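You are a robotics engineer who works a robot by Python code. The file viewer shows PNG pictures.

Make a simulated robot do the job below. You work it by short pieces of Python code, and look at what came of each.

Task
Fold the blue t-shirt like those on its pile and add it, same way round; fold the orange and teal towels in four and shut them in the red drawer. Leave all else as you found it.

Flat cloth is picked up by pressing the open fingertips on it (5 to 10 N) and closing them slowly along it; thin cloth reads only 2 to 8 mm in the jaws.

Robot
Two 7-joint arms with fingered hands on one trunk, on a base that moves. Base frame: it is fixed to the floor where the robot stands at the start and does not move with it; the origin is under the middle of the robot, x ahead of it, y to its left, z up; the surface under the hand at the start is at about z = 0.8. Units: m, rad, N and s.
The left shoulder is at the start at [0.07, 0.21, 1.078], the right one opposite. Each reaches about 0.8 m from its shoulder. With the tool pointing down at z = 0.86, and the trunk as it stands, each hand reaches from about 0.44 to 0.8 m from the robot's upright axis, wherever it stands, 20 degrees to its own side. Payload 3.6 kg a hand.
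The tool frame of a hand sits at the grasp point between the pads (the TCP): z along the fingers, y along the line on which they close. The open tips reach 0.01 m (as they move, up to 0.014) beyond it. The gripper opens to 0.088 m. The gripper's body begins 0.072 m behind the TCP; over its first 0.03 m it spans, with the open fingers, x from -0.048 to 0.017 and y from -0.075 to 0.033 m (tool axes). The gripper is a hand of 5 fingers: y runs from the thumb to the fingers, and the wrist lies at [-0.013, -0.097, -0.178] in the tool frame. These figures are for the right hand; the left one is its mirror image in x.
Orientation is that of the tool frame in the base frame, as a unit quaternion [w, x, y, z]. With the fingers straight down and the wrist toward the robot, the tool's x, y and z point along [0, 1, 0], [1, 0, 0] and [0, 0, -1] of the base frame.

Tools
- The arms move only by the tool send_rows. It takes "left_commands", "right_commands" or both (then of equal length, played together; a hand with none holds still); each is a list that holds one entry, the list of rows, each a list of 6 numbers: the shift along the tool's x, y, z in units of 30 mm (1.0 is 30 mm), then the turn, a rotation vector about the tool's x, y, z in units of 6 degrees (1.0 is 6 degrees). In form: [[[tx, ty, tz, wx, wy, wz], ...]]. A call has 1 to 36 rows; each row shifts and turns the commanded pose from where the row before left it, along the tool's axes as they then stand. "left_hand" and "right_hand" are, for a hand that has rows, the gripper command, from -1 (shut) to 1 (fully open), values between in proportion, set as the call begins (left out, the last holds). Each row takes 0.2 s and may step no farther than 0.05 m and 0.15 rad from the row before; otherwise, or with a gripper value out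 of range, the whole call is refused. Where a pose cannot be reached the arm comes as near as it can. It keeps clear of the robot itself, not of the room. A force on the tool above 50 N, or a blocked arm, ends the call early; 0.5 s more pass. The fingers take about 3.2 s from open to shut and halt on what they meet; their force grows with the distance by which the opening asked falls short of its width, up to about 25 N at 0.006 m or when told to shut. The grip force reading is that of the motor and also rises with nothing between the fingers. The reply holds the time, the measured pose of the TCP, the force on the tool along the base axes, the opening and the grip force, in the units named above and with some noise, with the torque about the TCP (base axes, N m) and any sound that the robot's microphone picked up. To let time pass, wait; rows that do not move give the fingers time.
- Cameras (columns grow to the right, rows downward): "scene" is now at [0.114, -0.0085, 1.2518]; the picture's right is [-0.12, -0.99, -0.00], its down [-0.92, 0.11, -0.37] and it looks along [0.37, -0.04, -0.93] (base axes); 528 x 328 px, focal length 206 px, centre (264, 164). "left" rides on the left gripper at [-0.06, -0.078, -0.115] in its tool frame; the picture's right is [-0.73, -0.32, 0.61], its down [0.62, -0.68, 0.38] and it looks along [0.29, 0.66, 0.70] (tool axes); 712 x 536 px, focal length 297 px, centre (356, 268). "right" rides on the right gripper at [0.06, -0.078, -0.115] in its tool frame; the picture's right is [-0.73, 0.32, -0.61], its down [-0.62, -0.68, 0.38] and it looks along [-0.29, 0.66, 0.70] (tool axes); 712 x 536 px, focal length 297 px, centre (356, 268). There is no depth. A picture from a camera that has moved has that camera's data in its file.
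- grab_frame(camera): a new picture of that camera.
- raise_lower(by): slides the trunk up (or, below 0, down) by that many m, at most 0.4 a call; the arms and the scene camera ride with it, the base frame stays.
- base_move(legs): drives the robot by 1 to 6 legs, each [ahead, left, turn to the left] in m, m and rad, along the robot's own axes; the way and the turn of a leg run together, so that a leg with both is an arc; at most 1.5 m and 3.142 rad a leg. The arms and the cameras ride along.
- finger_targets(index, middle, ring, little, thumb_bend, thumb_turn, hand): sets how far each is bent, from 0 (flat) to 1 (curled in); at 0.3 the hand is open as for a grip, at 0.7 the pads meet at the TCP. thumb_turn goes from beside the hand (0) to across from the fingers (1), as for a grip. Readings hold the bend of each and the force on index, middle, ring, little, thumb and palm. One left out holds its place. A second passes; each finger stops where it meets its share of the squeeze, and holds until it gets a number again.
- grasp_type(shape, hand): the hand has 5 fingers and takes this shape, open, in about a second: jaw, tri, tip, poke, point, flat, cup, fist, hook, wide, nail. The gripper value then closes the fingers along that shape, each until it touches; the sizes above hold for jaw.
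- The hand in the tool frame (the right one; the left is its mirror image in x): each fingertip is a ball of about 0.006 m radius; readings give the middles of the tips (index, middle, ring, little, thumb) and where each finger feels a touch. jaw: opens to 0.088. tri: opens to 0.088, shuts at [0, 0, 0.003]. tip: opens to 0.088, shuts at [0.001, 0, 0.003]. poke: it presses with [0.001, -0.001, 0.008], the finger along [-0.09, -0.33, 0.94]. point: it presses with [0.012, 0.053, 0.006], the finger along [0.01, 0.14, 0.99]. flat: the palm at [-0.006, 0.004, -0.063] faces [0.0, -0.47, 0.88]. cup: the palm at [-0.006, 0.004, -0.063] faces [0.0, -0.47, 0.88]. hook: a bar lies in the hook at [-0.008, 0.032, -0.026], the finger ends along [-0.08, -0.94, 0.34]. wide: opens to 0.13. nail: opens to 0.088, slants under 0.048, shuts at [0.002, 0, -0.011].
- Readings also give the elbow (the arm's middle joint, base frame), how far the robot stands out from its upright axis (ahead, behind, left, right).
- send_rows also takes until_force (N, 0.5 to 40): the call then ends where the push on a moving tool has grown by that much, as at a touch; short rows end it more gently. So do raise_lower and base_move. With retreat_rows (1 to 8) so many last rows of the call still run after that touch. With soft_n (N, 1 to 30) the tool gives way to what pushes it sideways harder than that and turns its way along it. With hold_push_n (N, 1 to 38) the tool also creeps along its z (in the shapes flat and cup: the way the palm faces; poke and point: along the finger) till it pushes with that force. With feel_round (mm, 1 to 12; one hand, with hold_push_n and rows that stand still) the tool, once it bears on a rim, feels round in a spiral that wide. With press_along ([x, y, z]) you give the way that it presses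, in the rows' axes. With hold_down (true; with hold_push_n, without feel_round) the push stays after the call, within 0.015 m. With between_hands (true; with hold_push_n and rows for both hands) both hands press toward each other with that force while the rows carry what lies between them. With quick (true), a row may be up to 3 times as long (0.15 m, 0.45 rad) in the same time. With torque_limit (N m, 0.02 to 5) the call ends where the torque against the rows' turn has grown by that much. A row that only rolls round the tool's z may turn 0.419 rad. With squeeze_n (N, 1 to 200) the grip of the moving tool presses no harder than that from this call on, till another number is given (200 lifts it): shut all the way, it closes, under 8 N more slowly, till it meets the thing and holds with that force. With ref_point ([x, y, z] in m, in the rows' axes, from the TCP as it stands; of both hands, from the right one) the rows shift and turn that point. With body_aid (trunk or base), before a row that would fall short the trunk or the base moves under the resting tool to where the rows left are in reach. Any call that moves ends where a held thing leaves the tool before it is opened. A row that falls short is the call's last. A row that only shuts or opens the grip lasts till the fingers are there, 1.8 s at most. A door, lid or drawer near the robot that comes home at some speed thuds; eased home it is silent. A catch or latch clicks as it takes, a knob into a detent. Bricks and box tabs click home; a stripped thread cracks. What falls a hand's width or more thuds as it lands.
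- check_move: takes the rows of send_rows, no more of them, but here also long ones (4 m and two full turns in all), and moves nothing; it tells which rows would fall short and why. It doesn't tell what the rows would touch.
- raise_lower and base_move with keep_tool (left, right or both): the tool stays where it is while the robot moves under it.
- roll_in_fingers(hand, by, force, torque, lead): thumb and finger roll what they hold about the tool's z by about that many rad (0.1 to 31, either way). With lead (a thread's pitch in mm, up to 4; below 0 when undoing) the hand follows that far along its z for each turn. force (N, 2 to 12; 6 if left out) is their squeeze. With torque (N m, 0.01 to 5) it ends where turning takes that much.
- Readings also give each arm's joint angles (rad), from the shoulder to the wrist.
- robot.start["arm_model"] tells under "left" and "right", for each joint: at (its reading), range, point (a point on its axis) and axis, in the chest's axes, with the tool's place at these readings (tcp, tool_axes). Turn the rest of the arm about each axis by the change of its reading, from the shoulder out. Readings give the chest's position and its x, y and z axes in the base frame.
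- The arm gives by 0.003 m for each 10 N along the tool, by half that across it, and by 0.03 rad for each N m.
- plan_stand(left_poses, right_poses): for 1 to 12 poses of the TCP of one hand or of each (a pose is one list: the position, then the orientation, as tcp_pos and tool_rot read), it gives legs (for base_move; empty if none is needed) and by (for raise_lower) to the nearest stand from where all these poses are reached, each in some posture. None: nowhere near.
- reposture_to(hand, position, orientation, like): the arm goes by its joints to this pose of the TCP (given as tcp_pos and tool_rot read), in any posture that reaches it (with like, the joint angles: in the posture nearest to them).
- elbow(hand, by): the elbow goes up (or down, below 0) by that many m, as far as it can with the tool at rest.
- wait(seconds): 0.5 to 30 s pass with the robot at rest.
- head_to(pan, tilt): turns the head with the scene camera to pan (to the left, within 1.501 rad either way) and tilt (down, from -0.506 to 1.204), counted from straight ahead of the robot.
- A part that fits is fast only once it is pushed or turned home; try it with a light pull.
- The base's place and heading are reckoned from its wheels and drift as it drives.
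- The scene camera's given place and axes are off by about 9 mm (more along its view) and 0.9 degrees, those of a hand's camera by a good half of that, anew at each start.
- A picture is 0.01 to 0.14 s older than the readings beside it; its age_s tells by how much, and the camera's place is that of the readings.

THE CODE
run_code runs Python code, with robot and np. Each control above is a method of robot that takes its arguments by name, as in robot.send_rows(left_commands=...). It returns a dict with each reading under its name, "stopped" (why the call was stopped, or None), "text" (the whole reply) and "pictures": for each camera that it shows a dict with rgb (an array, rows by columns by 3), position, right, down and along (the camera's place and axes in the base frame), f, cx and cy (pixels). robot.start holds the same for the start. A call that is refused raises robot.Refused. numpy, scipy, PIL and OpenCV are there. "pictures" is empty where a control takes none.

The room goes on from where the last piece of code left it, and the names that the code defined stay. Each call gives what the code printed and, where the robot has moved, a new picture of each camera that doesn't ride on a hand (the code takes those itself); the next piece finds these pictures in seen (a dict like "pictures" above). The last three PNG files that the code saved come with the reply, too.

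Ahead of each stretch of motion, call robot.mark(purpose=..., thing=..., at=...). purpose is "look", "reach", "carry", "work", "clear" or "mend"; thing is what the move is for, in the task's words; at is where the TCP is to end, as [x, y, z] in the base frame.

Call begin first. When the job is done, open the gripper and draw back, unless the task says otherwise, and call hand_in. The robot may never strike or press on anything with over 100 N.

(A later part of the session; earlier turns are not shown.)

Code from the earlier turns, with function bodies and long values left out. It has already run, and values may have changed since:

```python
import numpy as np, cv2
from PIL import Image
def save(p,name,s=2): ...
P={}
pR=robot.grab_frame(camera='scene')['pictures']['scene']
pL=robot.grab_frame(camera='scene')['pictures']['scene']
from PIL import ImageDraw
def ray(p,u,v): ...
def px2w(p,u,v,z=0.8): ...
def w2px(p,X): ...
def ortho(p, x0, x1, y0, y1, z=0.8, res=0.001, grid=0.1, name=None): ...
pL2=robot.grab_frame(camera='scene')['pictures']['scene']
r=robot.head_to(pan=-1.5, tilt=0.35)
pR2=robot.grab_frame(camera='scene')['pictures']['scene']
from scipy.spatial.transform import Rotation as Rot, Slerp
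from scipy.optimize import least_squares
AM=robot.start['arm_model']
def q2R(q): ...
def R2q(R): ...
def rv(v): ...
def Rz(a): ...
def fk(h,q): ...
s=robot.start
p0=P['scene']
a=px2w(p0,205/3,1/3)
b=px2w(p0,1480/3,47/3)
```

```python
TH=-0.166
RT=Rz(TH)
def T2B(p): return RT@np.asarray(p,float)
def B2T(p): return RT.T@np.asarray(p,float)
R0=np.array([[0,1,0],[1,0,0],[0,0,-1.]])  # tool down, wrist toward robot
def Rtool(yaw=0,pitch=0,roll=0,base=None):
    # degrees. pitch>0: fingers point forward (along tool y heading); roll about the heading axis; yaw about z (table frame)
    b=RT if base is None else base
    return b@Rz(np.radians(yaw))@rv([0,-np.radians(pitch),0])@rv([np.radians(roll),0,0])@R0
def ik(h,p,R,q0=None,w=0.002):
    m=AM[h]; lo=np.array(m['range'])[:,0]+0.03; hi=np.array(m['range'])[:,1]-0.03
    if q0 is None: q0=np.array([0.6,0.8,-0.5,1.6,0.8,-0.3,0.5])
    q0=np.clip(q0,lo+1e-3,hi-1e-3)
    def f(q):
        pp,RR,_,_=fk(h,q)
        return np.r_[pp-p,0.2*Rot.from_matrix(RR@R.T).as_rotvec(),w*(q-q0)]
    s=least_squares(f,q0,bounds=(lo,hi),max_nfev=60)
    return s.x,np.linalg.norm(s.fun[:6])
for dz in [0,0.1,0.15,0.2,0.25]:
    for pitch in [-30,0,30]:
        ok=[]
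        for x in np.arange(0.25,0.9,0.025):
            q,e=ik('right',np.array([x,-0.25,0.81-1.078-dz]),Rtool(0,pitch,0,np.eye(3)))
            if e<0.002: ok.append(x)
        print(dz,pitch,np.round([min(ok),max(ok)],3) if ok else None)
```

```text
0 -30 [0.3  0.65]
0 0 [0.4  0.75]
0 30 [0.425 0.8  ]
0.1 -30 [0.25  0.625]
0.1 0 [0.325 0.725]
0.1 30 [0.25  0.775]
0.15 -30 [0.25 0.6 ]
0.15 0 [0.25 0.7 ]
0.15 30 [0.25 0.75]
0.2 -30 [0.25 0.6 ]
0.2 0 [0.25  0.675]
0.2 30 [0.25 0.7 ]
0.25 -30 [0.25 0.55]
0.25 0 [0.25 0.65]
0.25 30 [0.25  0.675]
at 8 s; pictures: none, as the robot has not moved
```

```python
S=r
def upd(r):
    global S
    S=r; return r
def pose(h): return np.array(S[h+'_tcp_pos']), q2R(S[h+'_tool_rot'])
def basepose(): return np.array(S['robot x, y, heading'])
def leg_to(xy,th):
    b=basepose(); d=Rz(-b[2])@np.array([xy[0]-b[0],xy[1]-b[1],0]); return [float(d[0]),float(d[1]),float(th-b[2])]
def brief(r=None):
    r=r or S
    print('t',r['t'],'stopped',r['stopped'],'base',r['robot x, y, heading'],'chest z',r['chest position'][2])
    for h in ['left','right']:
        print(' ',h,'T',np.round(B2T(r[h+'_tcp_pos']),4),'F',r[h+'_force'],'w',r[h+'_gripper_width'],'g',r[h+'_grip_force'],'ff',r[h+'_finger forces'],'q',r[h+'_joint angles'])
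def grab(c):
    return robot.grab_frame(camera=c)['pictures'][c]
def toT(p):
    q=dict(p)
    for k in ['position','right','down','along']: q[k]=B2T(p[k])
    return q
tgt=T2B([-0.2,-0.17,0])
robot.mark(purpose="reach", thing="blue t-shirt", at=list(T2B([0.2,-0.56,1.07])))
upd(robot.raise_lower(by=0.15))
upd(robot.base_move(legs=[leg_to(tgt,TH)]))
upd(robot.head_to(pan=-0.6,tilt=0.85)); pA=grab('scene'); save(pA,'a.png',3)
upd(robot.head_to(pan=0,tilt=0.95)); pB=grab('scene'); save(pB,'b.png',3)
brief()
ortho(toT(pB),0,1.0,-1.0,0.8,res=0.0012,name='c.png')
```

```text
t 16.3 stopped None base [-0.2407, -0.1211, -0.158] chest z 1.2284
  left T [ 0.3503 -0.0796  1.1762] F [0.5, 0.8, -1.0] w 0.0877 g 0.0 ff [0.0, 0.0, 0.0, 0.1, 0.0, 0.0] q [2.187, 0.503, -1.969, 1.735, 1.47, -1.171, 1.26]
  right T [ 0.1982 -0.5514  1.0679] F [-0.3, -0.6, 0.7] w 0.0877 g 0.1 ff [0.1, 0.0, 0.0, 0.1, 0.0, 0.0] q [0.073, 2.304, -0.497, 2.25, 1.41, -0.298, 0.831]
at 16 s; pictures: scene, a.png, b.png, c.png
```

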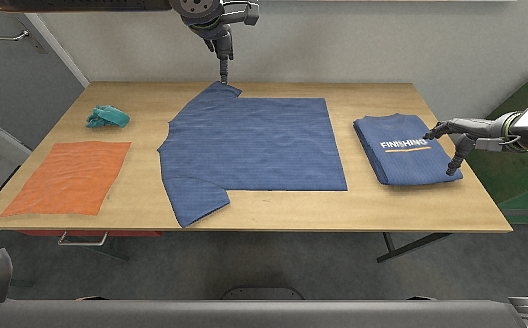

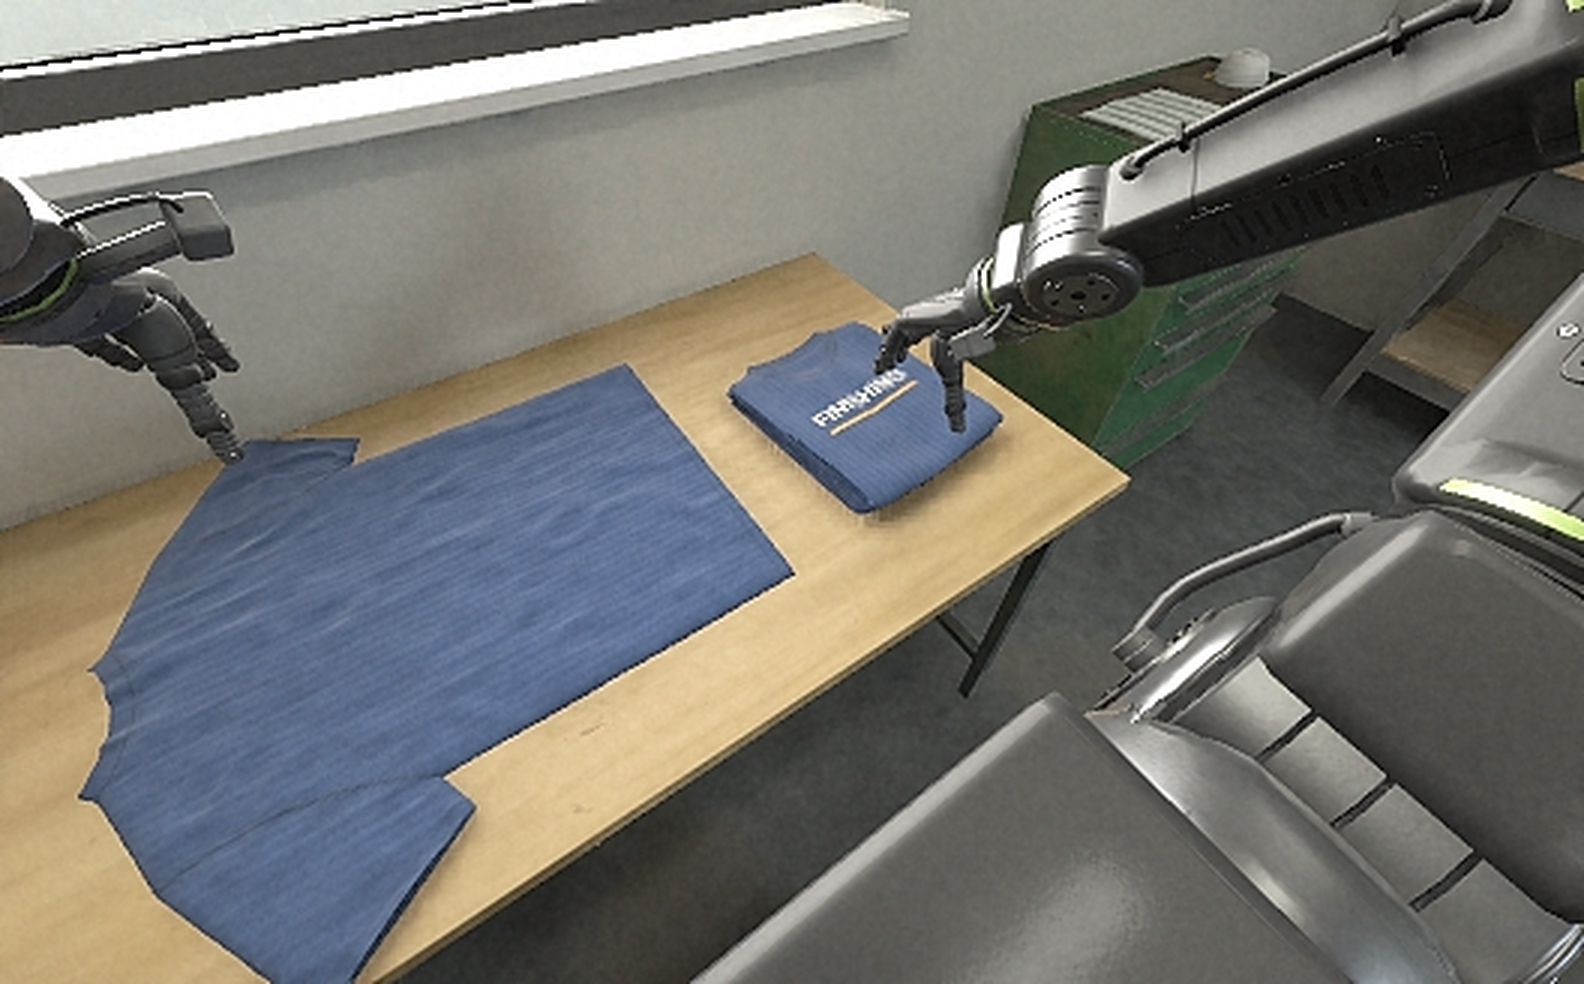

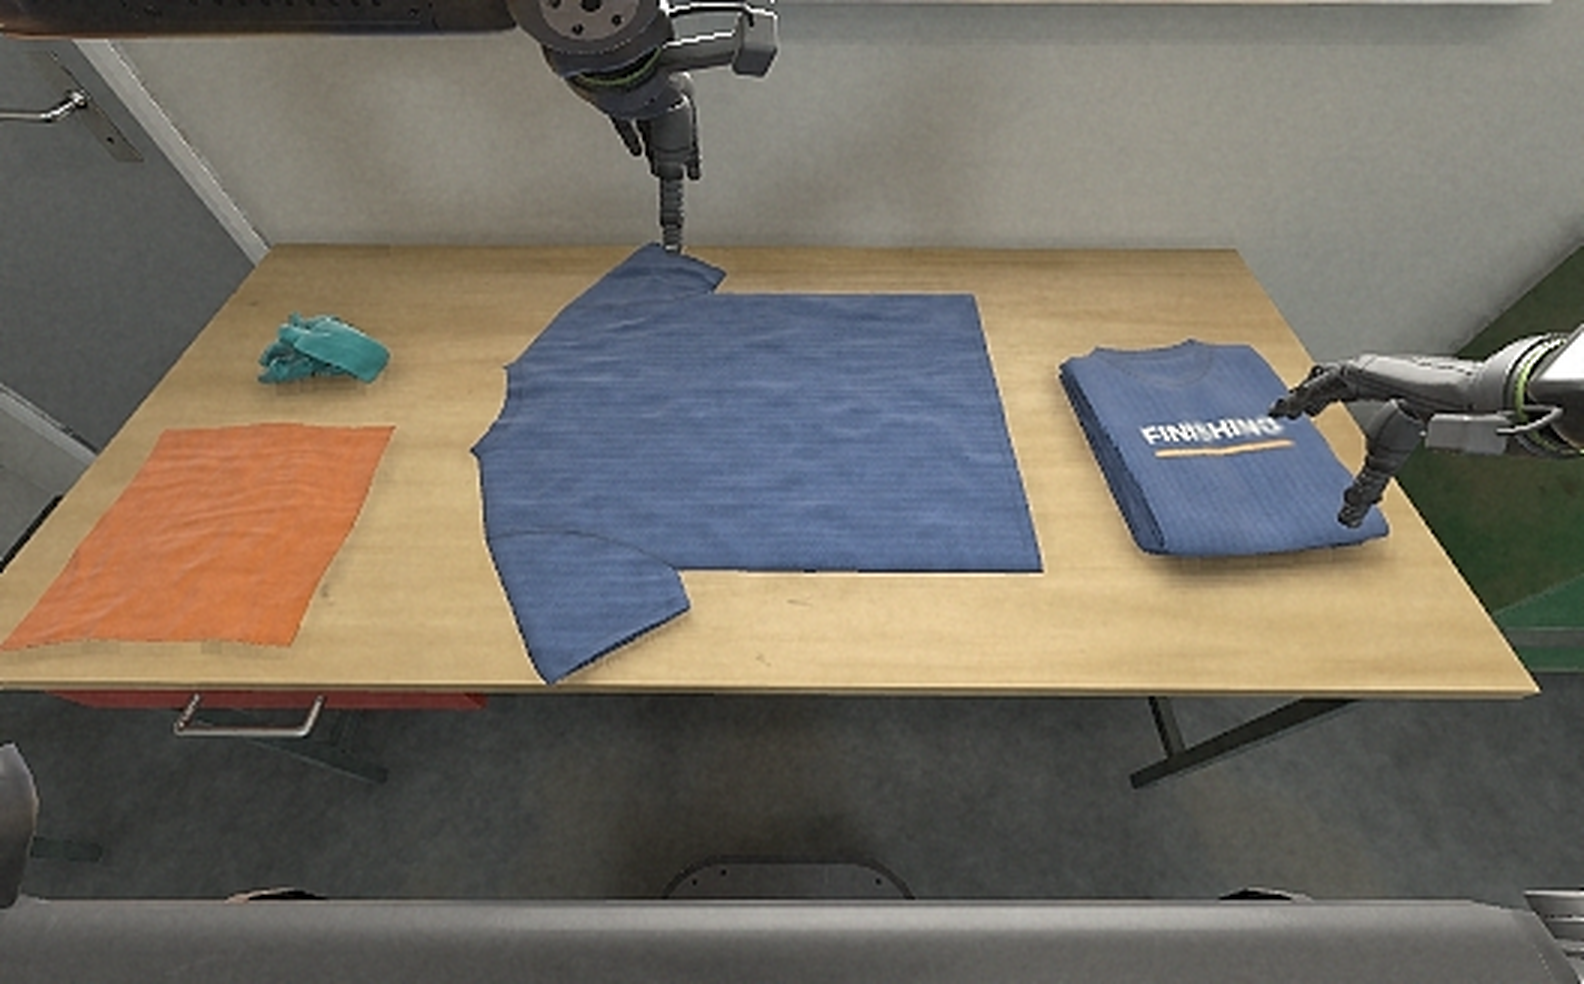

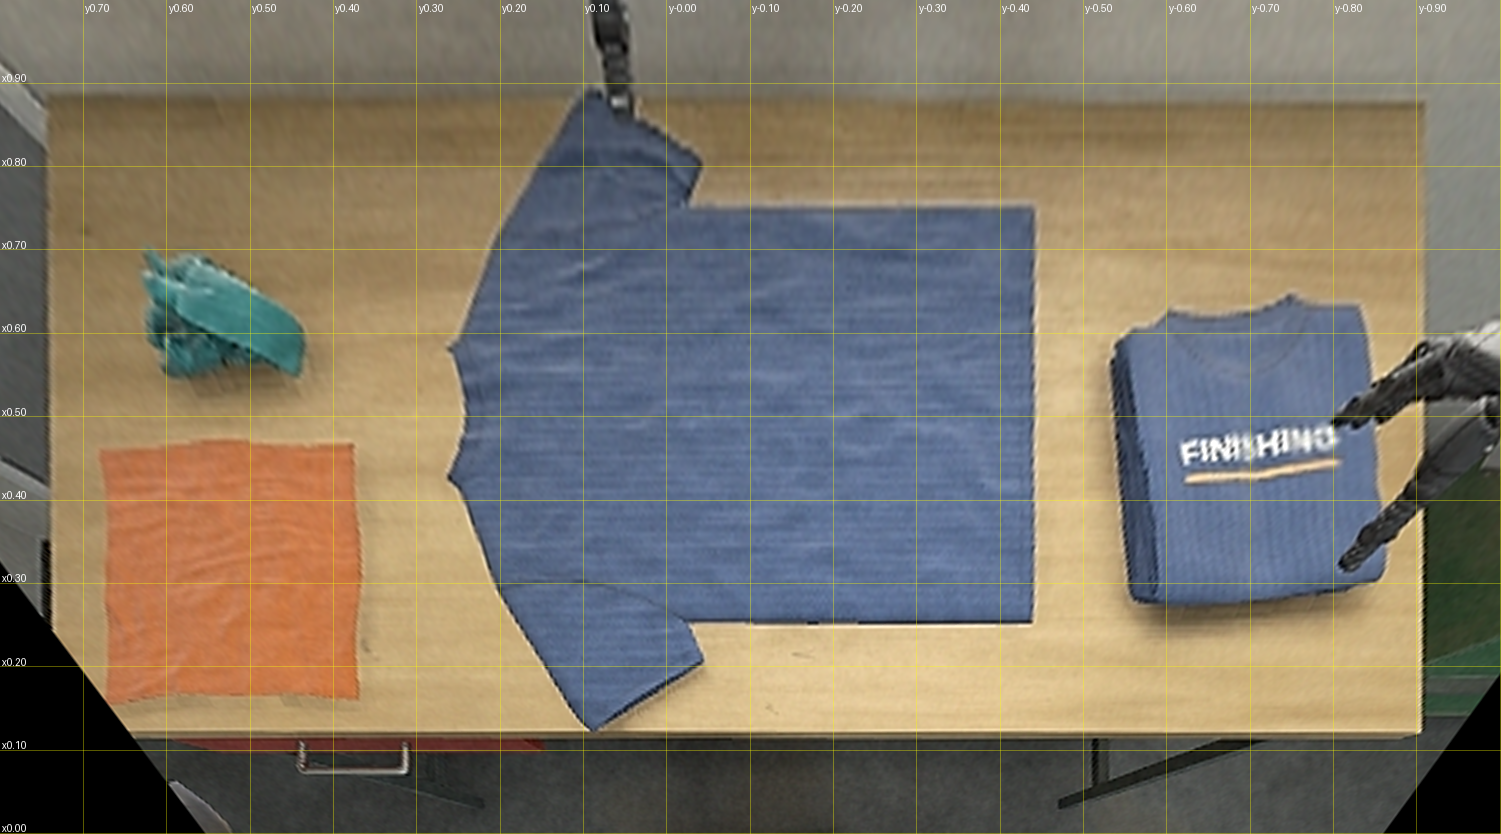

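```python
def avg(c,n=6):
    ps=[grab(c) for _ in range(n)]
    p=dict(ps[-1]); p['rgb']=np.mean([np.asarray(q['rgb'],float) for q in ps],0); return p
def crop(p,u0,v0,u1,v1,name,s=6,gain=1.0,gamma=1.0):
    a=np.asarray(p['rgb'],float)[v0:v1,u0:u1]
    a=np.clip(255*(np.clip(a*gain/255,0,1))**gamma,0,255).astype(np.uint8)
    im=Image.fromarray(a).resize(((u1-u0)*s,(v1-v0)*s),Image.BICUBIC); im.save(name); return im
pB=avg('scene'); crop(pB,335,100,480,200,'a.png',10,1.2,0.8)
crop(pA,230,95,345,185,'b.png',10,1.2,0.8)
pr=avg('right',3); save(pr,'c.png',2)
```

```text
at 16 s; pictures: a.png, b.png, c.png
```

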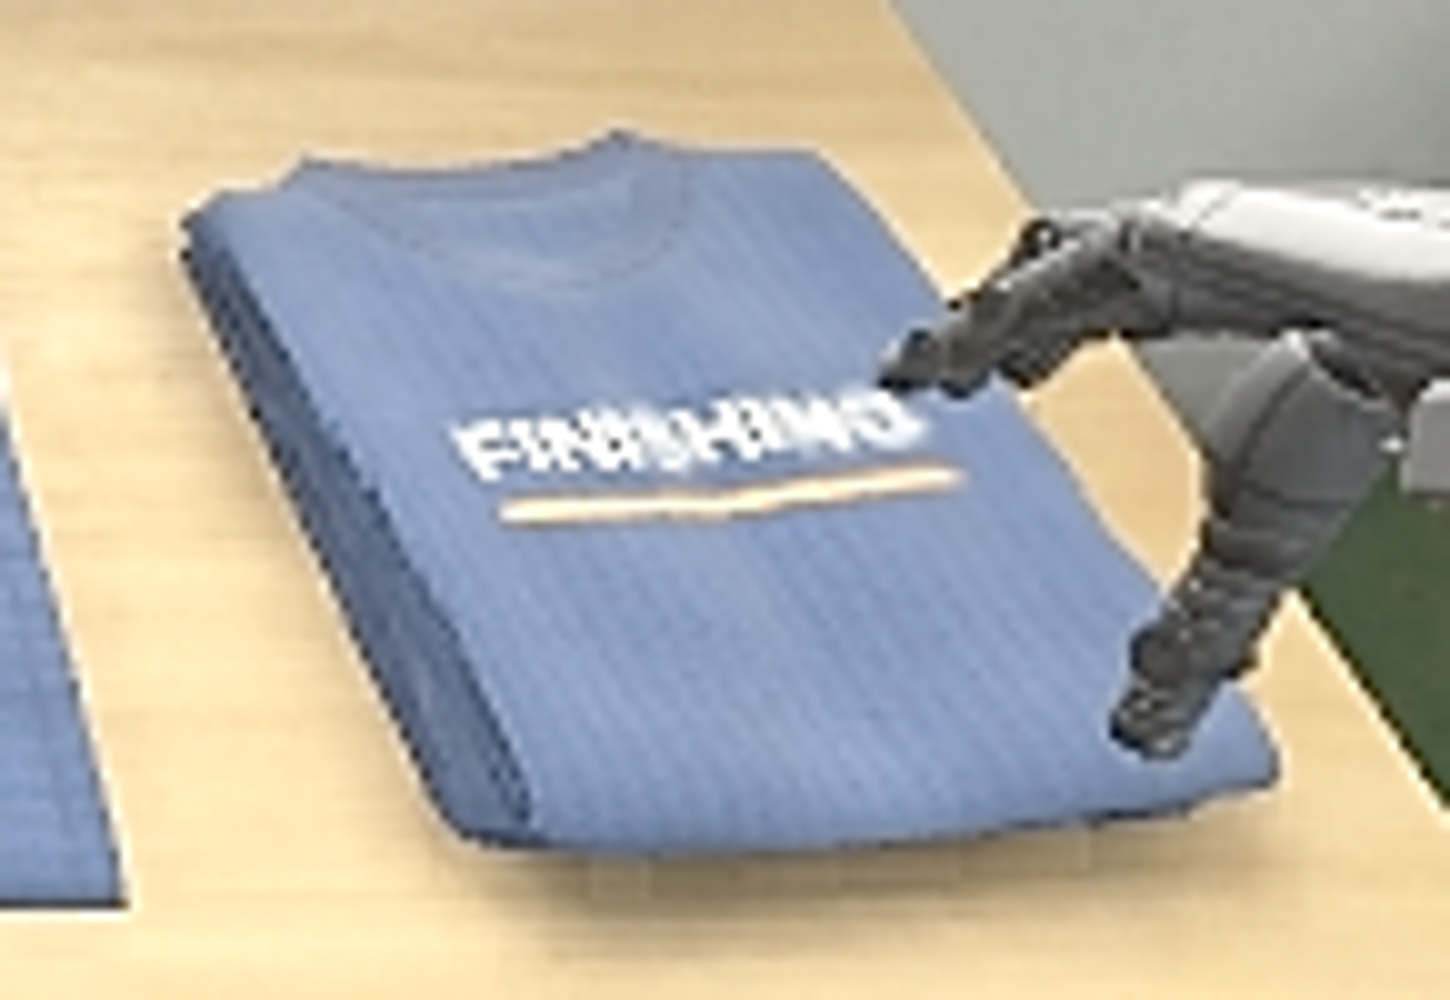

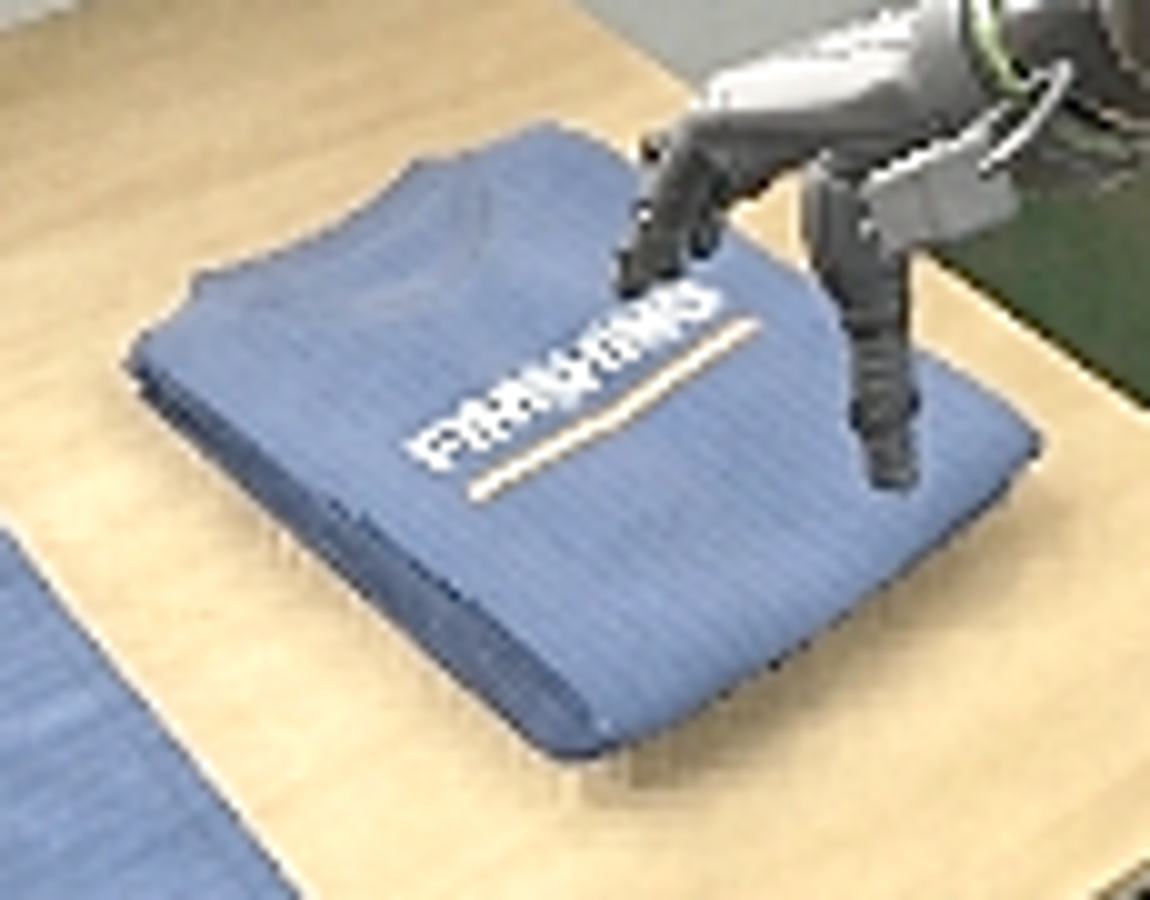

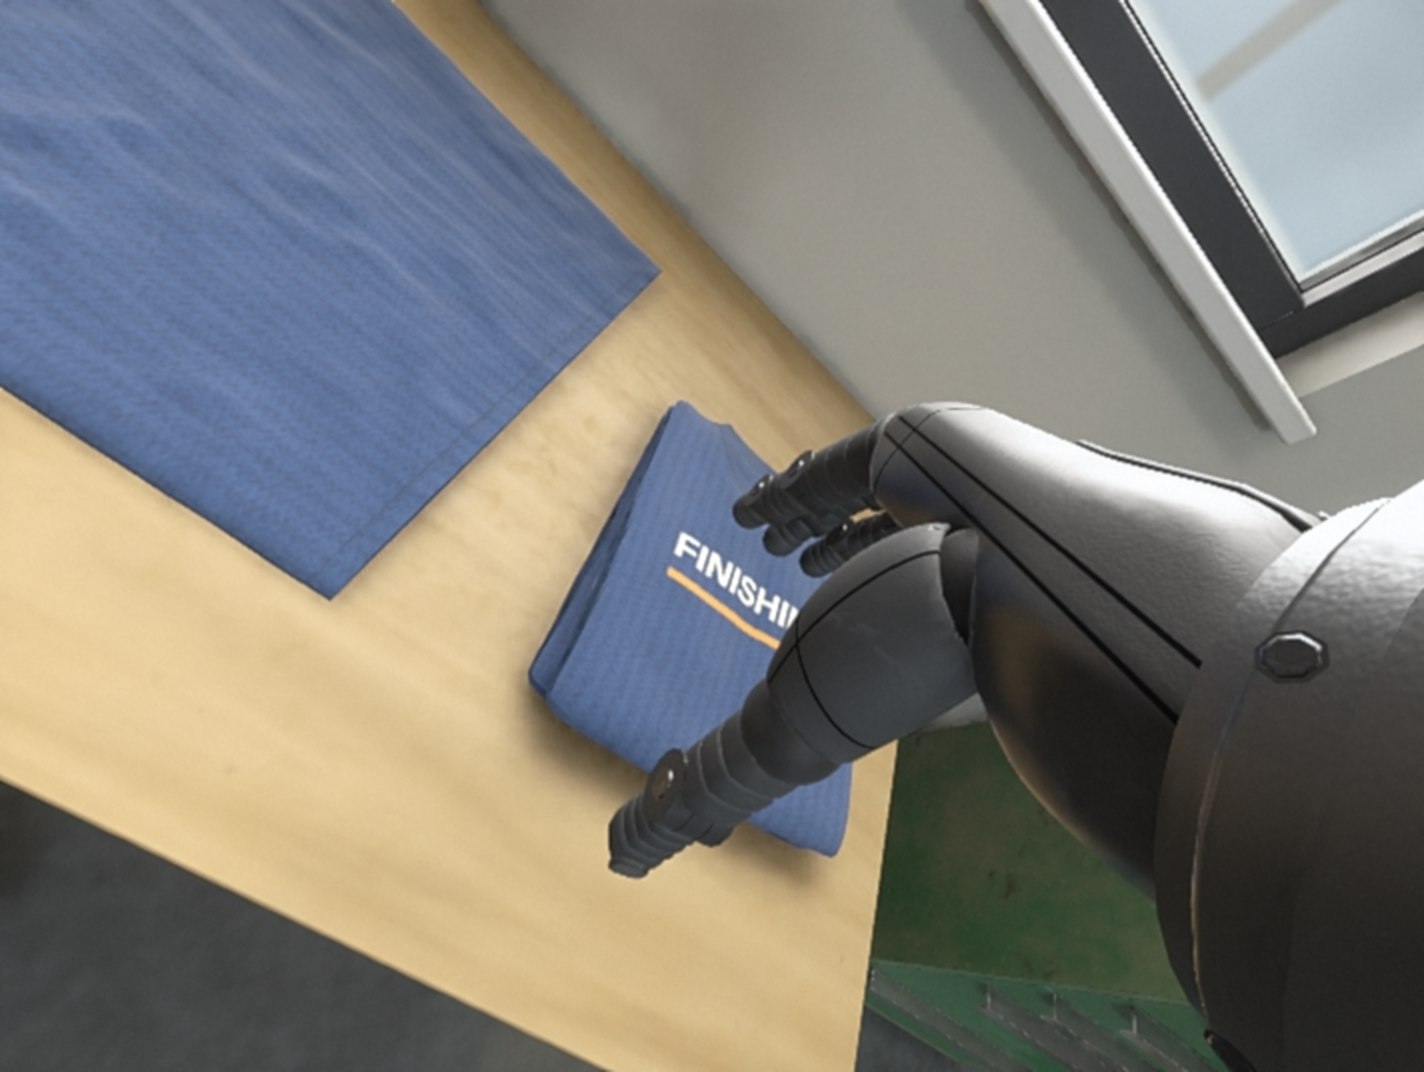

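```python
def tri(obs):
    A=np.zeros((3,3));b=np.zeros(3);rs=[]
    for p,u,v in obs:
        o,d=ray(p,u,v); M=np.eye(3)-np.outer(d,d); A+=M; b+=M@o; rs.append((o,M))
    X=np.linalg.solve(A,b); return X,[round(float(np.linalg.norm(M@(X-o))),4) for o,M in rs]
def cB(u,v): return (pB,335+u/10-0.5,100+v/10-0.5)
def cA(u,v): return (pA,230+u/10-0.5,95+v/10-0.5)
def cr(u,v): return (pr,u/2-0.5,v/2-0.5)
def b3(u,v): return (pB,u/3-0.5,v/3-0.5)
def show(n,obs):
    X,e=tri(obs); print(n,np.round(B2T(X),3),e); return B2T(X)
show('line left',[cB(500,515),cA(472,497),cr(669,570)])
show('near right',[cB(1280,775),cA(1042,440),cr(835,853)])
show('far left top',[cB(218,193),cA(147,330),cr(682,402)])
show('neck left',[cB(303,160),cA(197,275),cr(728,425)])
show('near left top',[cB(535,830),cA(605,735),cr(550,705)])
show('near left bottom',[cB(460,840),cA(555,755),cr(530,680)])
show('hem near',[b3(1043,572),cr(331,599)])
show('hem far',[b3(974,295),cr(660,271)])
for n,(u,v) in dict(neckR=(622,130),farR=(815,152),nearR=(1280,775),nearmid=(850,845)).items():
    for z in [0.825,0.84]: print(n,z,np.round(B2T(px2w(*cB(u,v),z=z)),3))
crop(P['right'],410,400,620,536,'a.png',6,1.3,0.7)
crop(P['scene'],455,60,528,190,'b.png',8,1.3,0.7)
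crop(pR2,140,190,240,265,'c.png',10,1.3,0.7)
```

```text
line left [ 0.429 -0.628  0.795] [0.0028, 0.0056, 0.0043]
near right [ 0.281 -0.815  0.847] [0.0079, 0.0041, 0.008]
far left top [ 0.591 -0.554  0.812] [0.0042, 0.0081, 0.0063]
neck left [ 0.644 -0.614  0.787] [0.003, 0.0063, 0.0038]
near left top [ 0.28  -0.589  0.802] [0.0056, 0.0085, 0.0127]
near left bottom [ 0.291 -0.574  0.785] [0.0049, 0.0106, 0.01]
hem near [ 0.26  -0.448  0.78 ] [0.0045, 0.0045]
hem far [ 0.774 -0.449  0.781] [0.0019, 0.0019]
neckR 0.825 [ 0.618 -0.726  0.825]
neckR 0.84 [ 0.6   -0.711  0.84 ]
farR 0.825 [ 0.604 -0.803  0.825]
farR 0.84 [ 0.587 -0.787  0.84 ]
nearR 0.825 [ 0.292 -0.828  0.825]
nearR 0.84 [ 0.283 -0.811  0.84 ]
nearmid 0.825 [ 0.264 -0.671  0.825]
nearmid 0.84 [ 0.256 -0.658  0.84 ]
at 16 s; pictures: a.png, b.png, c.png
```

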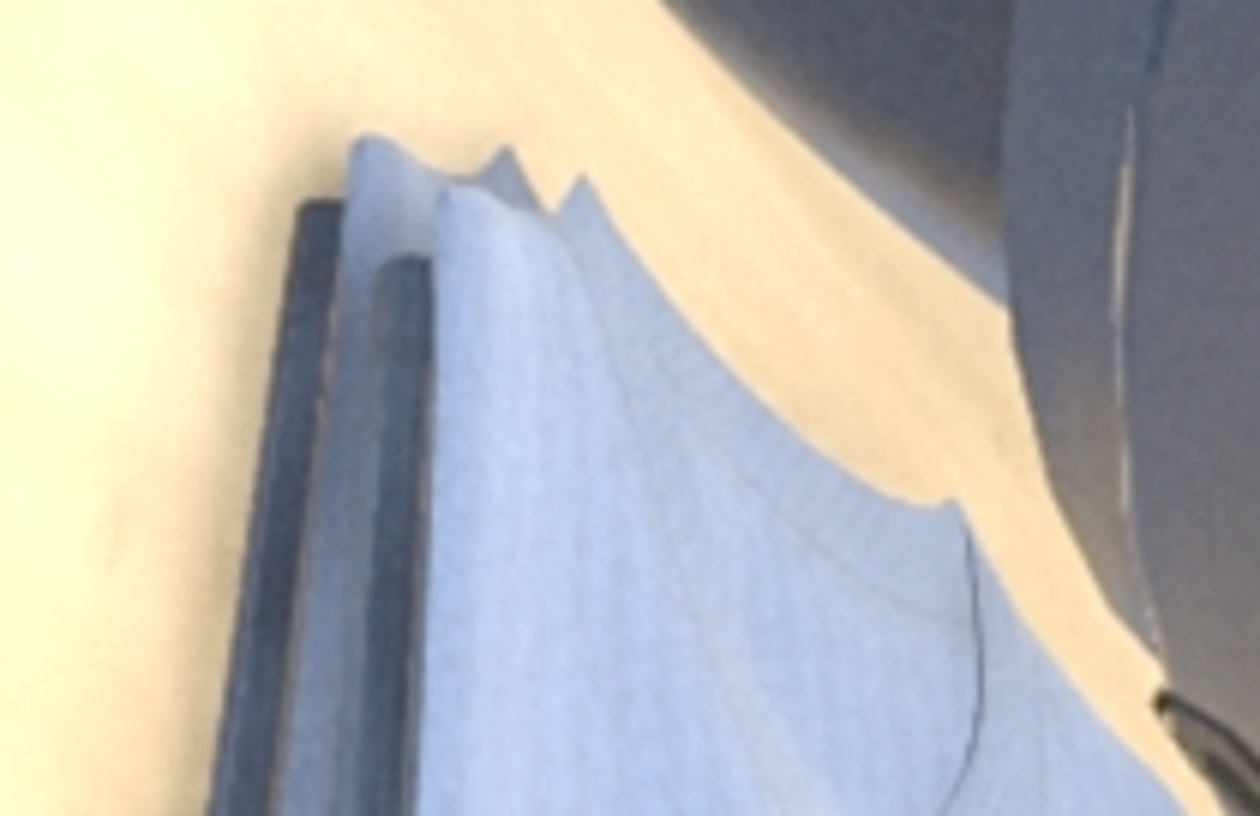

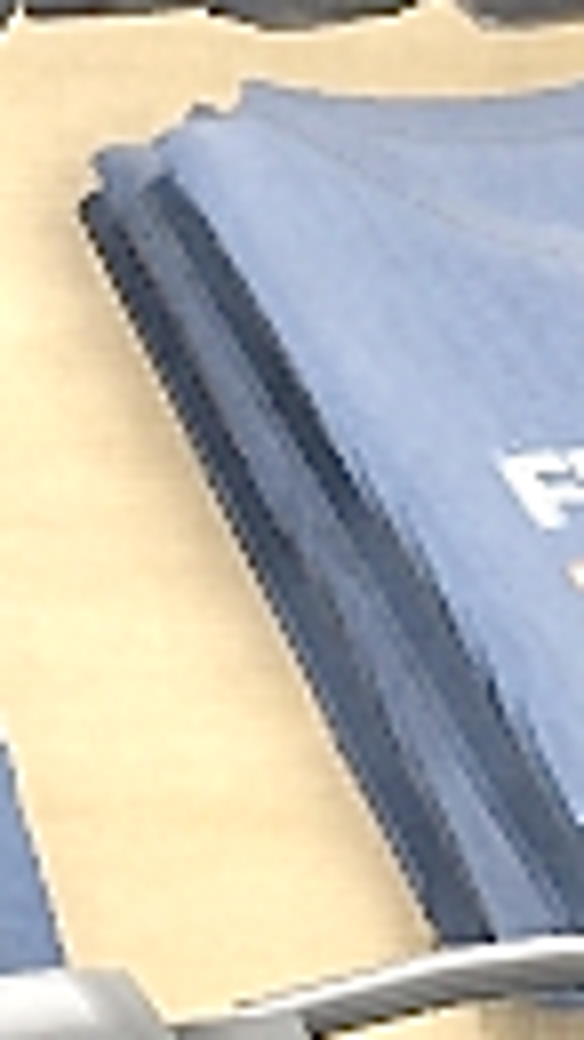

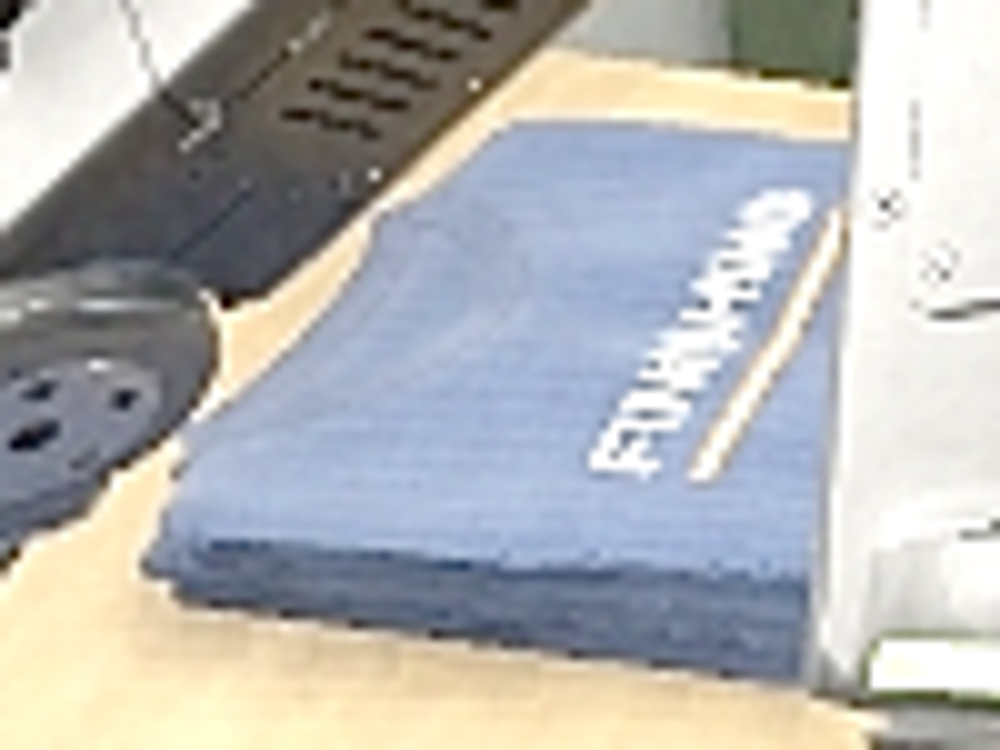

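```python
from scipy.interpolate import CubicSpline, PchipInterpolator
def rows_from(poses,p,R):
    rows=[]
    for pn,Rn in poses:
        t=R.T@(pn-p)/0.03; w=np.degrees(Rot.from_matrix(R.T@Rn).as_rotvec())/6
        rows.append([float(x) for x in np.r_[t,w]]); p,R=pn,Rn
    return rows
def dense(way,smooth=True,m=40):
    # way: list of (p,R) incl. start; returns function of s in [0,1] by knot index
    P_=np.array([w[0] for w in way]); k=np.arange(len(way))
    f=PchipInterpolator(k,P_) if (smooth and len(way)>2) else (lambda s: np.stack([np.interp(s,k,P_[:,i]) for i in range(3)],-1))
    sl=Slerp(k,Rot.from_matrix([w[1] for w in way]))
    s=np.linspace(0,len(way)-1,m*(len(way)-1)+1)
    return s,f,sl
def plan(ways,v=0.04,w=0.12,smooth=True,ease=True,n=None,start=None):
    # ways: {hand:[(p,R),...]} in base frame, same number of waypoints per hand
    D={}; cost=None
    for h,way in ways.items():
        st=(start or {}).get(h) or pose(h)
        s,f,sl=dense([st]+list(way),smooth); D[h]=(f,sl,st)
        pp=f(s); rr=sl(s)
        c=np.maximum(np.linalg.norm(np.diff(pp,axis=0),axis=1)/v,(rr[:-1].inv()*rr[1:]).magnitude()/w)
        cost=c if cost is None else np.maximum(cost,c)
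    cum=np.r_[0,np.cumsum(cost+1e-9)]; L=cum[-1]
    N=n or max(1,int(np.ceil(L+(1.0 if ease and L>1 else 0))))
    wt=np.ones(N)
    if ease and N>=3: wt[0]=wt[-1]=0.5
    ss=np.interp(np.cumsum(wt)/wt.sum()*L,cum,s); ss=np.clip(ss,0,s[-1])
    out={}
    for h,(f,sl,st) in D.items():
        out[h]=rows_from(list(zip(f(ss),sl(ss).as_matrix())),*st)
    return out
def kw(rows): return {h+'_commands':[r] for h,r in rows.items()}
def check(rows):
    r=robot.check_move(**kw(rows)); print(r['text']); return r
def send(rows,quiet=False,**k):
    N=len(next(iter(rows.values())))
    for i in range(0,N,36):
        r=upd(robot.send_rows(**kw({h:x[i:i+36] for h,x in rows.items()}),**k))
        if r['stopped']: break
    if not quiet:
        brief(r)
        ex=[l for l in r['text'].split('\n') if not any(l.startswith(p) for p in ['t:','left_','right_','trunk travel','robot x','stands out','chest','head pan'])]
        if ex: print(ex)
    return r
def W(X,Y,z,yaw=0,pitch=0,roll=0): return (T2B([X,Y,z]),Rtool(yaw,pitch,roll))
def gv(w): return float(np.clip(w/0.088*2-1,-1,1))
def still(hands,n): return {h:[[0.]*6]*n for h in hands}
rows=plan({'left':[W(0.168,0.085,0.86)],'right':[W(0.282,-0.415,0.86)]})
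print(len(rows['left'])); check(rows)
rows2=plan({'left':[W(0.168,0.085,0.81),W(0.09,0.085,0.83),W(0.28,0.085,0.98),W(0.47,0.085,0.83,pitch=-10)],'right':[W(0.282,-0.415,0.81),W(0.204,-0.415,0.83),W(0.28,-0.415,0.87),W(0.36,-0.415,0.83,pitch=-30)]},v=0.048)
print(len(rows2['left'])); check(rows2)
```

```text
12
every row is in reach
left fingertips at the last pose, as now bent (base frame): [[0.227, 0.044, 0.858], [0.23, 0.058, 0.857], [0.232, 0.072, 0.86], [0.233, 0.085, 0.876], [0.13, 0.066, 0.859]]
right fingertips at the last pose, as now bent (base frame): [[0.258, -0.458, 0.859], [0.256, -0.472, 0.858], [0.254, -0.485, 0.861], [0.25, -0.498, 0.877], [0.159, -0.446, 0.86]]
23
every row is in reach
left fingertips at the last pose, as now bent (base frame): [[0.523, -0.006, 0.82], [0.527, 0.008, 0.819], [0.529, 0.022, 0.822], [0.532, 0.034, 0.838], [0.428, 0.015, 0.838]]
right fingertips at the last pose, as now bent (base frame): [[0.327, -0.469, 0.805], [0.325, -0.483, 0.803], [0.324, -0.497, 0.806], [0.328, -0.511, 0.821], [0.242, -0.46, 0.855]]
at 16 s; pictures: scene
```

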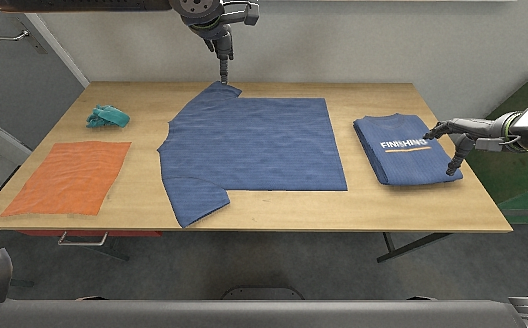

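```python
robot.mark(purpose="reach", thing="blue t-shirt", at=list(T2B([0.168,0.085,0.81])))
rows=plan({'left':[W(0.168,0.085,0.85)],'right':[W(0.282,-0.415,0.85)]},v=0.035)
send(rows,left_hand=gv(0.046),right_hand=gv(0.046))
pl=grab('left'); pr=grab('right'); ps=grab('scene')
save(pl,'a.png',1.5); save(pr,'b.png',1.5); save(ps,'c.png',3)
print(S['left_fingertips'],S['right_fingertips'])
```

```text
t 20.7 stopped None base [-0.2407, -0.1211, -0.158] chest z 1.2292
  left T [0.1674 0.086  0.8502] F [0.6, -0.5, 0.6] w 0.0456 g 0.1 ff [0.0, 0.0, 0.0, 0.0, 0.1, 0.0] q [1.33, 1.208, -2.147, 2.306, 0.155, -1.018, 1.679]
  right T [ 0.281  -0.414   0.8499] F [0.3, 0.0, 1.8] w 0.046 g 0.0 ff [0.0, 0.0, 0.1, 0.0, 0.0, 0.1] q [0.264, 0.852, -0.576, 1.941, 0.438, -1.131, 0.735]
["left joints allow a turn about the tool's z of: [0.873, -1.222]", "right joints allow a turn about the tool's z of: [0.349, -2.793]"]
[[-0.0052, 0.029, 0.0038], [0.009, 0.0289, 0.0032], [0.0237, 0.0302, -0.0006], [0.0362, 0.031, -0.0096], [0.0001, -0.0305, 0.0019]] [[0.0054, 0.0294, 0.0042], [-0.0092, 0.029, 0.003], [-0.0228, 0.0285, -0.0001], [-0.0355, 0.0306, -0.0098], [0.0001, -0.0301, 0.002]]
at 21 s; pictures: scene, a.png, b.png, c.png
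```

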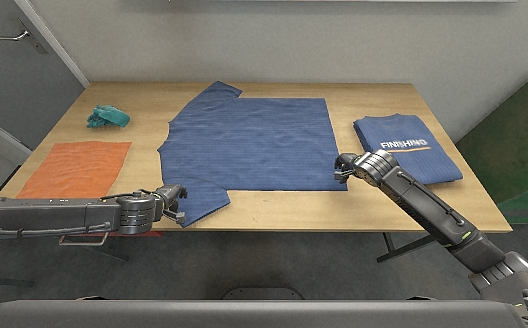

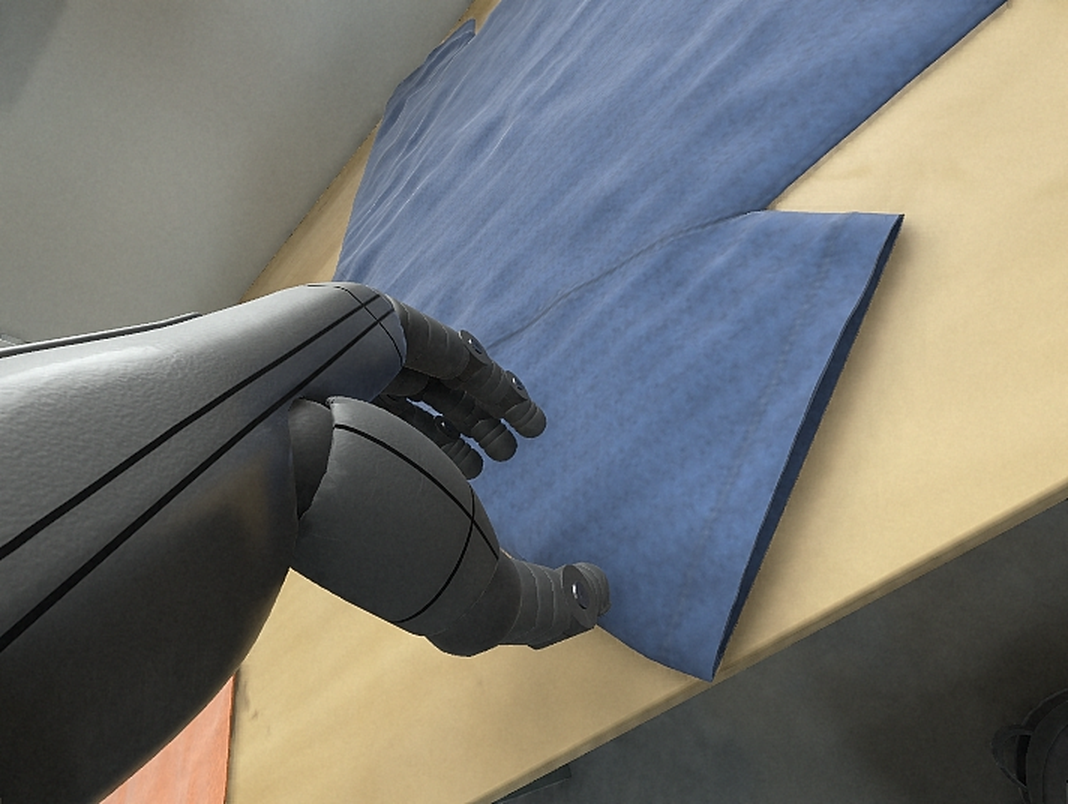

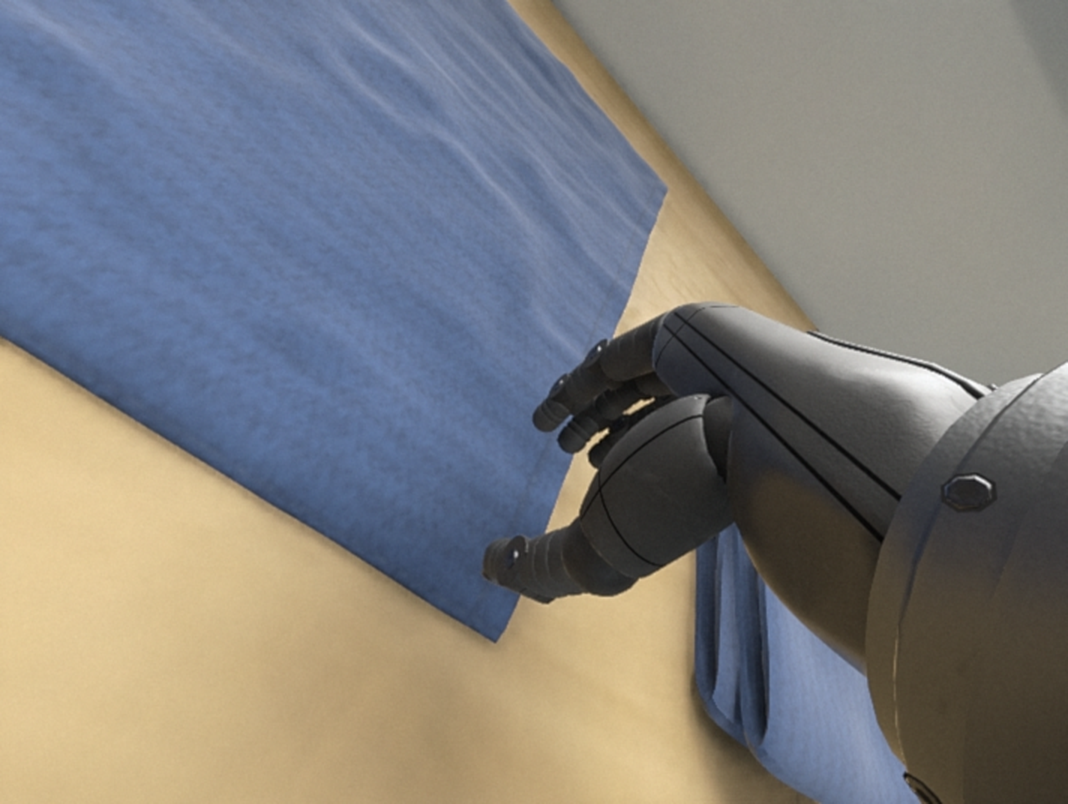

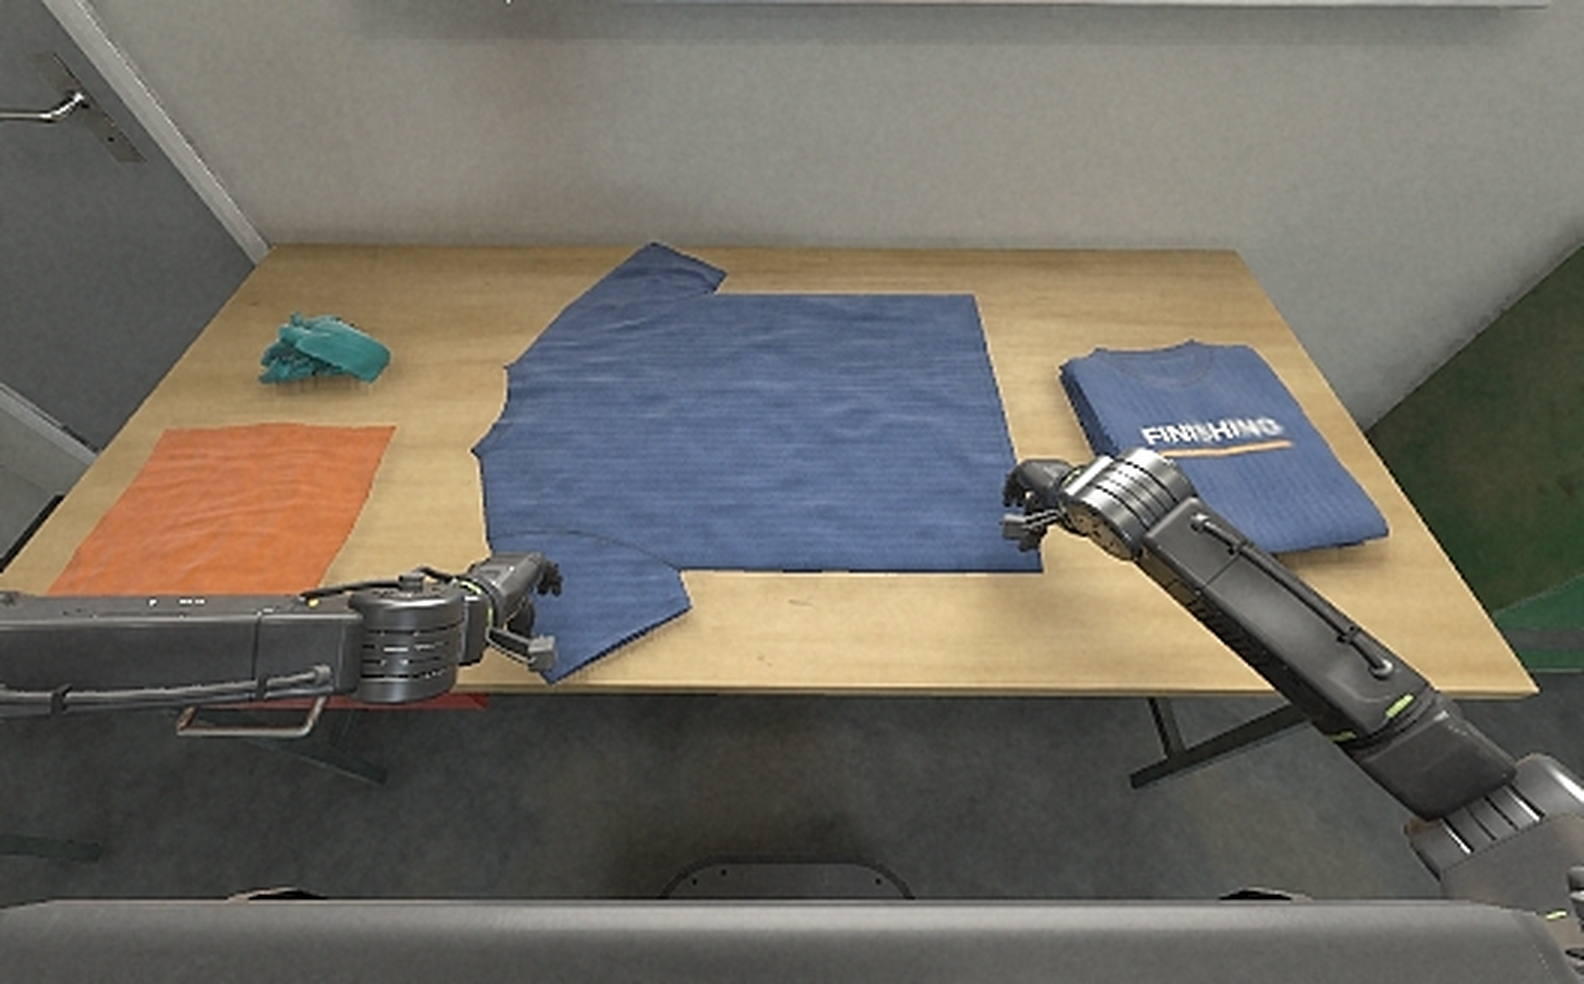

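```python
def c15(p,u,v): return (p,u/1.5-0.5,v/1.5-0.5)
def onT(o,z=0.8): return np.round(B2T(px2w(*o,z=z)),4)
for z in [0.79,0.8,0.805]:
    print(z)
    print(' tip',onT(c15(pl,713,681),z),onT(b3(551,685),z),' cufflo',onT(c15(pl,904,214),z),onT(b3(691,607),z),' armpit',onT(c15(pl,765,210),z),onT(b3(681,570),z))
    print(' hem near',onT(c15(pr,497,643),z),onT(b3(1043,572),z),' hem far',onT(c15(pr,668,190),z),onT(b3(974,295),z))
def tipsB(h):
    p,R=pose(h); return p+np.array(S[h+'_fingertips'])@R.T
def ovl(p,h,x0,x1,y0,y1,z=0.8,res=0.0004,pts=(),grid=0.05):
    im=ortho(toT(p),x0,x1,y0,y1,z=z,res=res,grid=grid); d=ImageDraw.Draw(im)
    L=[B2T(t) for t in tipsB(h)] if h else []
    for t in list(L)+list(pts):
        c=((y1-t[1])/res,(x1-t[0])/res); rr=0.006/res
        d.ellipse([c[0]-rr,c[1]-rr,c[0]+rr,c[1]+rr],outline=(255,0,0))
    return im
def side(ims,name):
    Wd=sum(i.width for i in ims); H=max(i.height for i in ims); o=Image.new('RGB',(Wd,H)); x=0
    for i in ims: o.paste(i,(x,0)); x+=i.width
    o.save(name)
side([ovl(pl,'left',0.05,0.35,-0.08,0.2),ovl(pr,'right',0.15,0.45,-0.55,-0.27)],'a.png')
```

```text
0.79
 tip [0.1034 0.085  0.79  ] [0.1255 0.0915 0.79  ]  cufflo [ 0.2021 -0.0696  0.79  ] [ 0.213  -0.0431  0.79  ]  armpit [ 0.2504 -0.0463  0.79  ] [ 0.2591 -0.0269  0.79  ]
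 hem near [ 0.2514 -0.4574  0.79  ] [ 0.2587 -0.4422  0.79  ]  hem far [ 0.7764 -0.4611  0.79  ] [ 0.7642 -0.4458  0.79  ]
0.8
 tip [0.1025 0.0817 0.8   ] [0.1222 0.0875 0.8   ]  cufflo [ 0.1955 -0.064   0.8   ] [ 0.2083 -0.045   0.8   ]  armpit [ 0.241 -0.042  0.8  ] [ 0.2537 -0.029   0.8   ]
 hem near [ 0.2486 -0.4516  0.8   ] [ 0.2534 -0.4377  0.8   ]  hem far [ 0.7438 -0.455   0.8   ] [ 0.7507 -0.4413  0.8   ]
0.805
 tip [0.102 0.08  0.805] [0.1206 0.0855 0.805 ]  cufflo [ 0.1922 -0.0613  0.805 ] [ 0.206  -0.0459  0.805 ]  armpit [ 0.2364 -0.0399  0.805 ] [ 0.251  -0.0301  0.805 ]
 hem near [ 0.2472 -0.4486  0.805 ] [ 0.2507 -0.4355  0.805 ]  hem far [ 0.7275 -0.4519  0.805 ] [ 0.744 -0.439  0.805]
at 21 s; pictures: a.png
```

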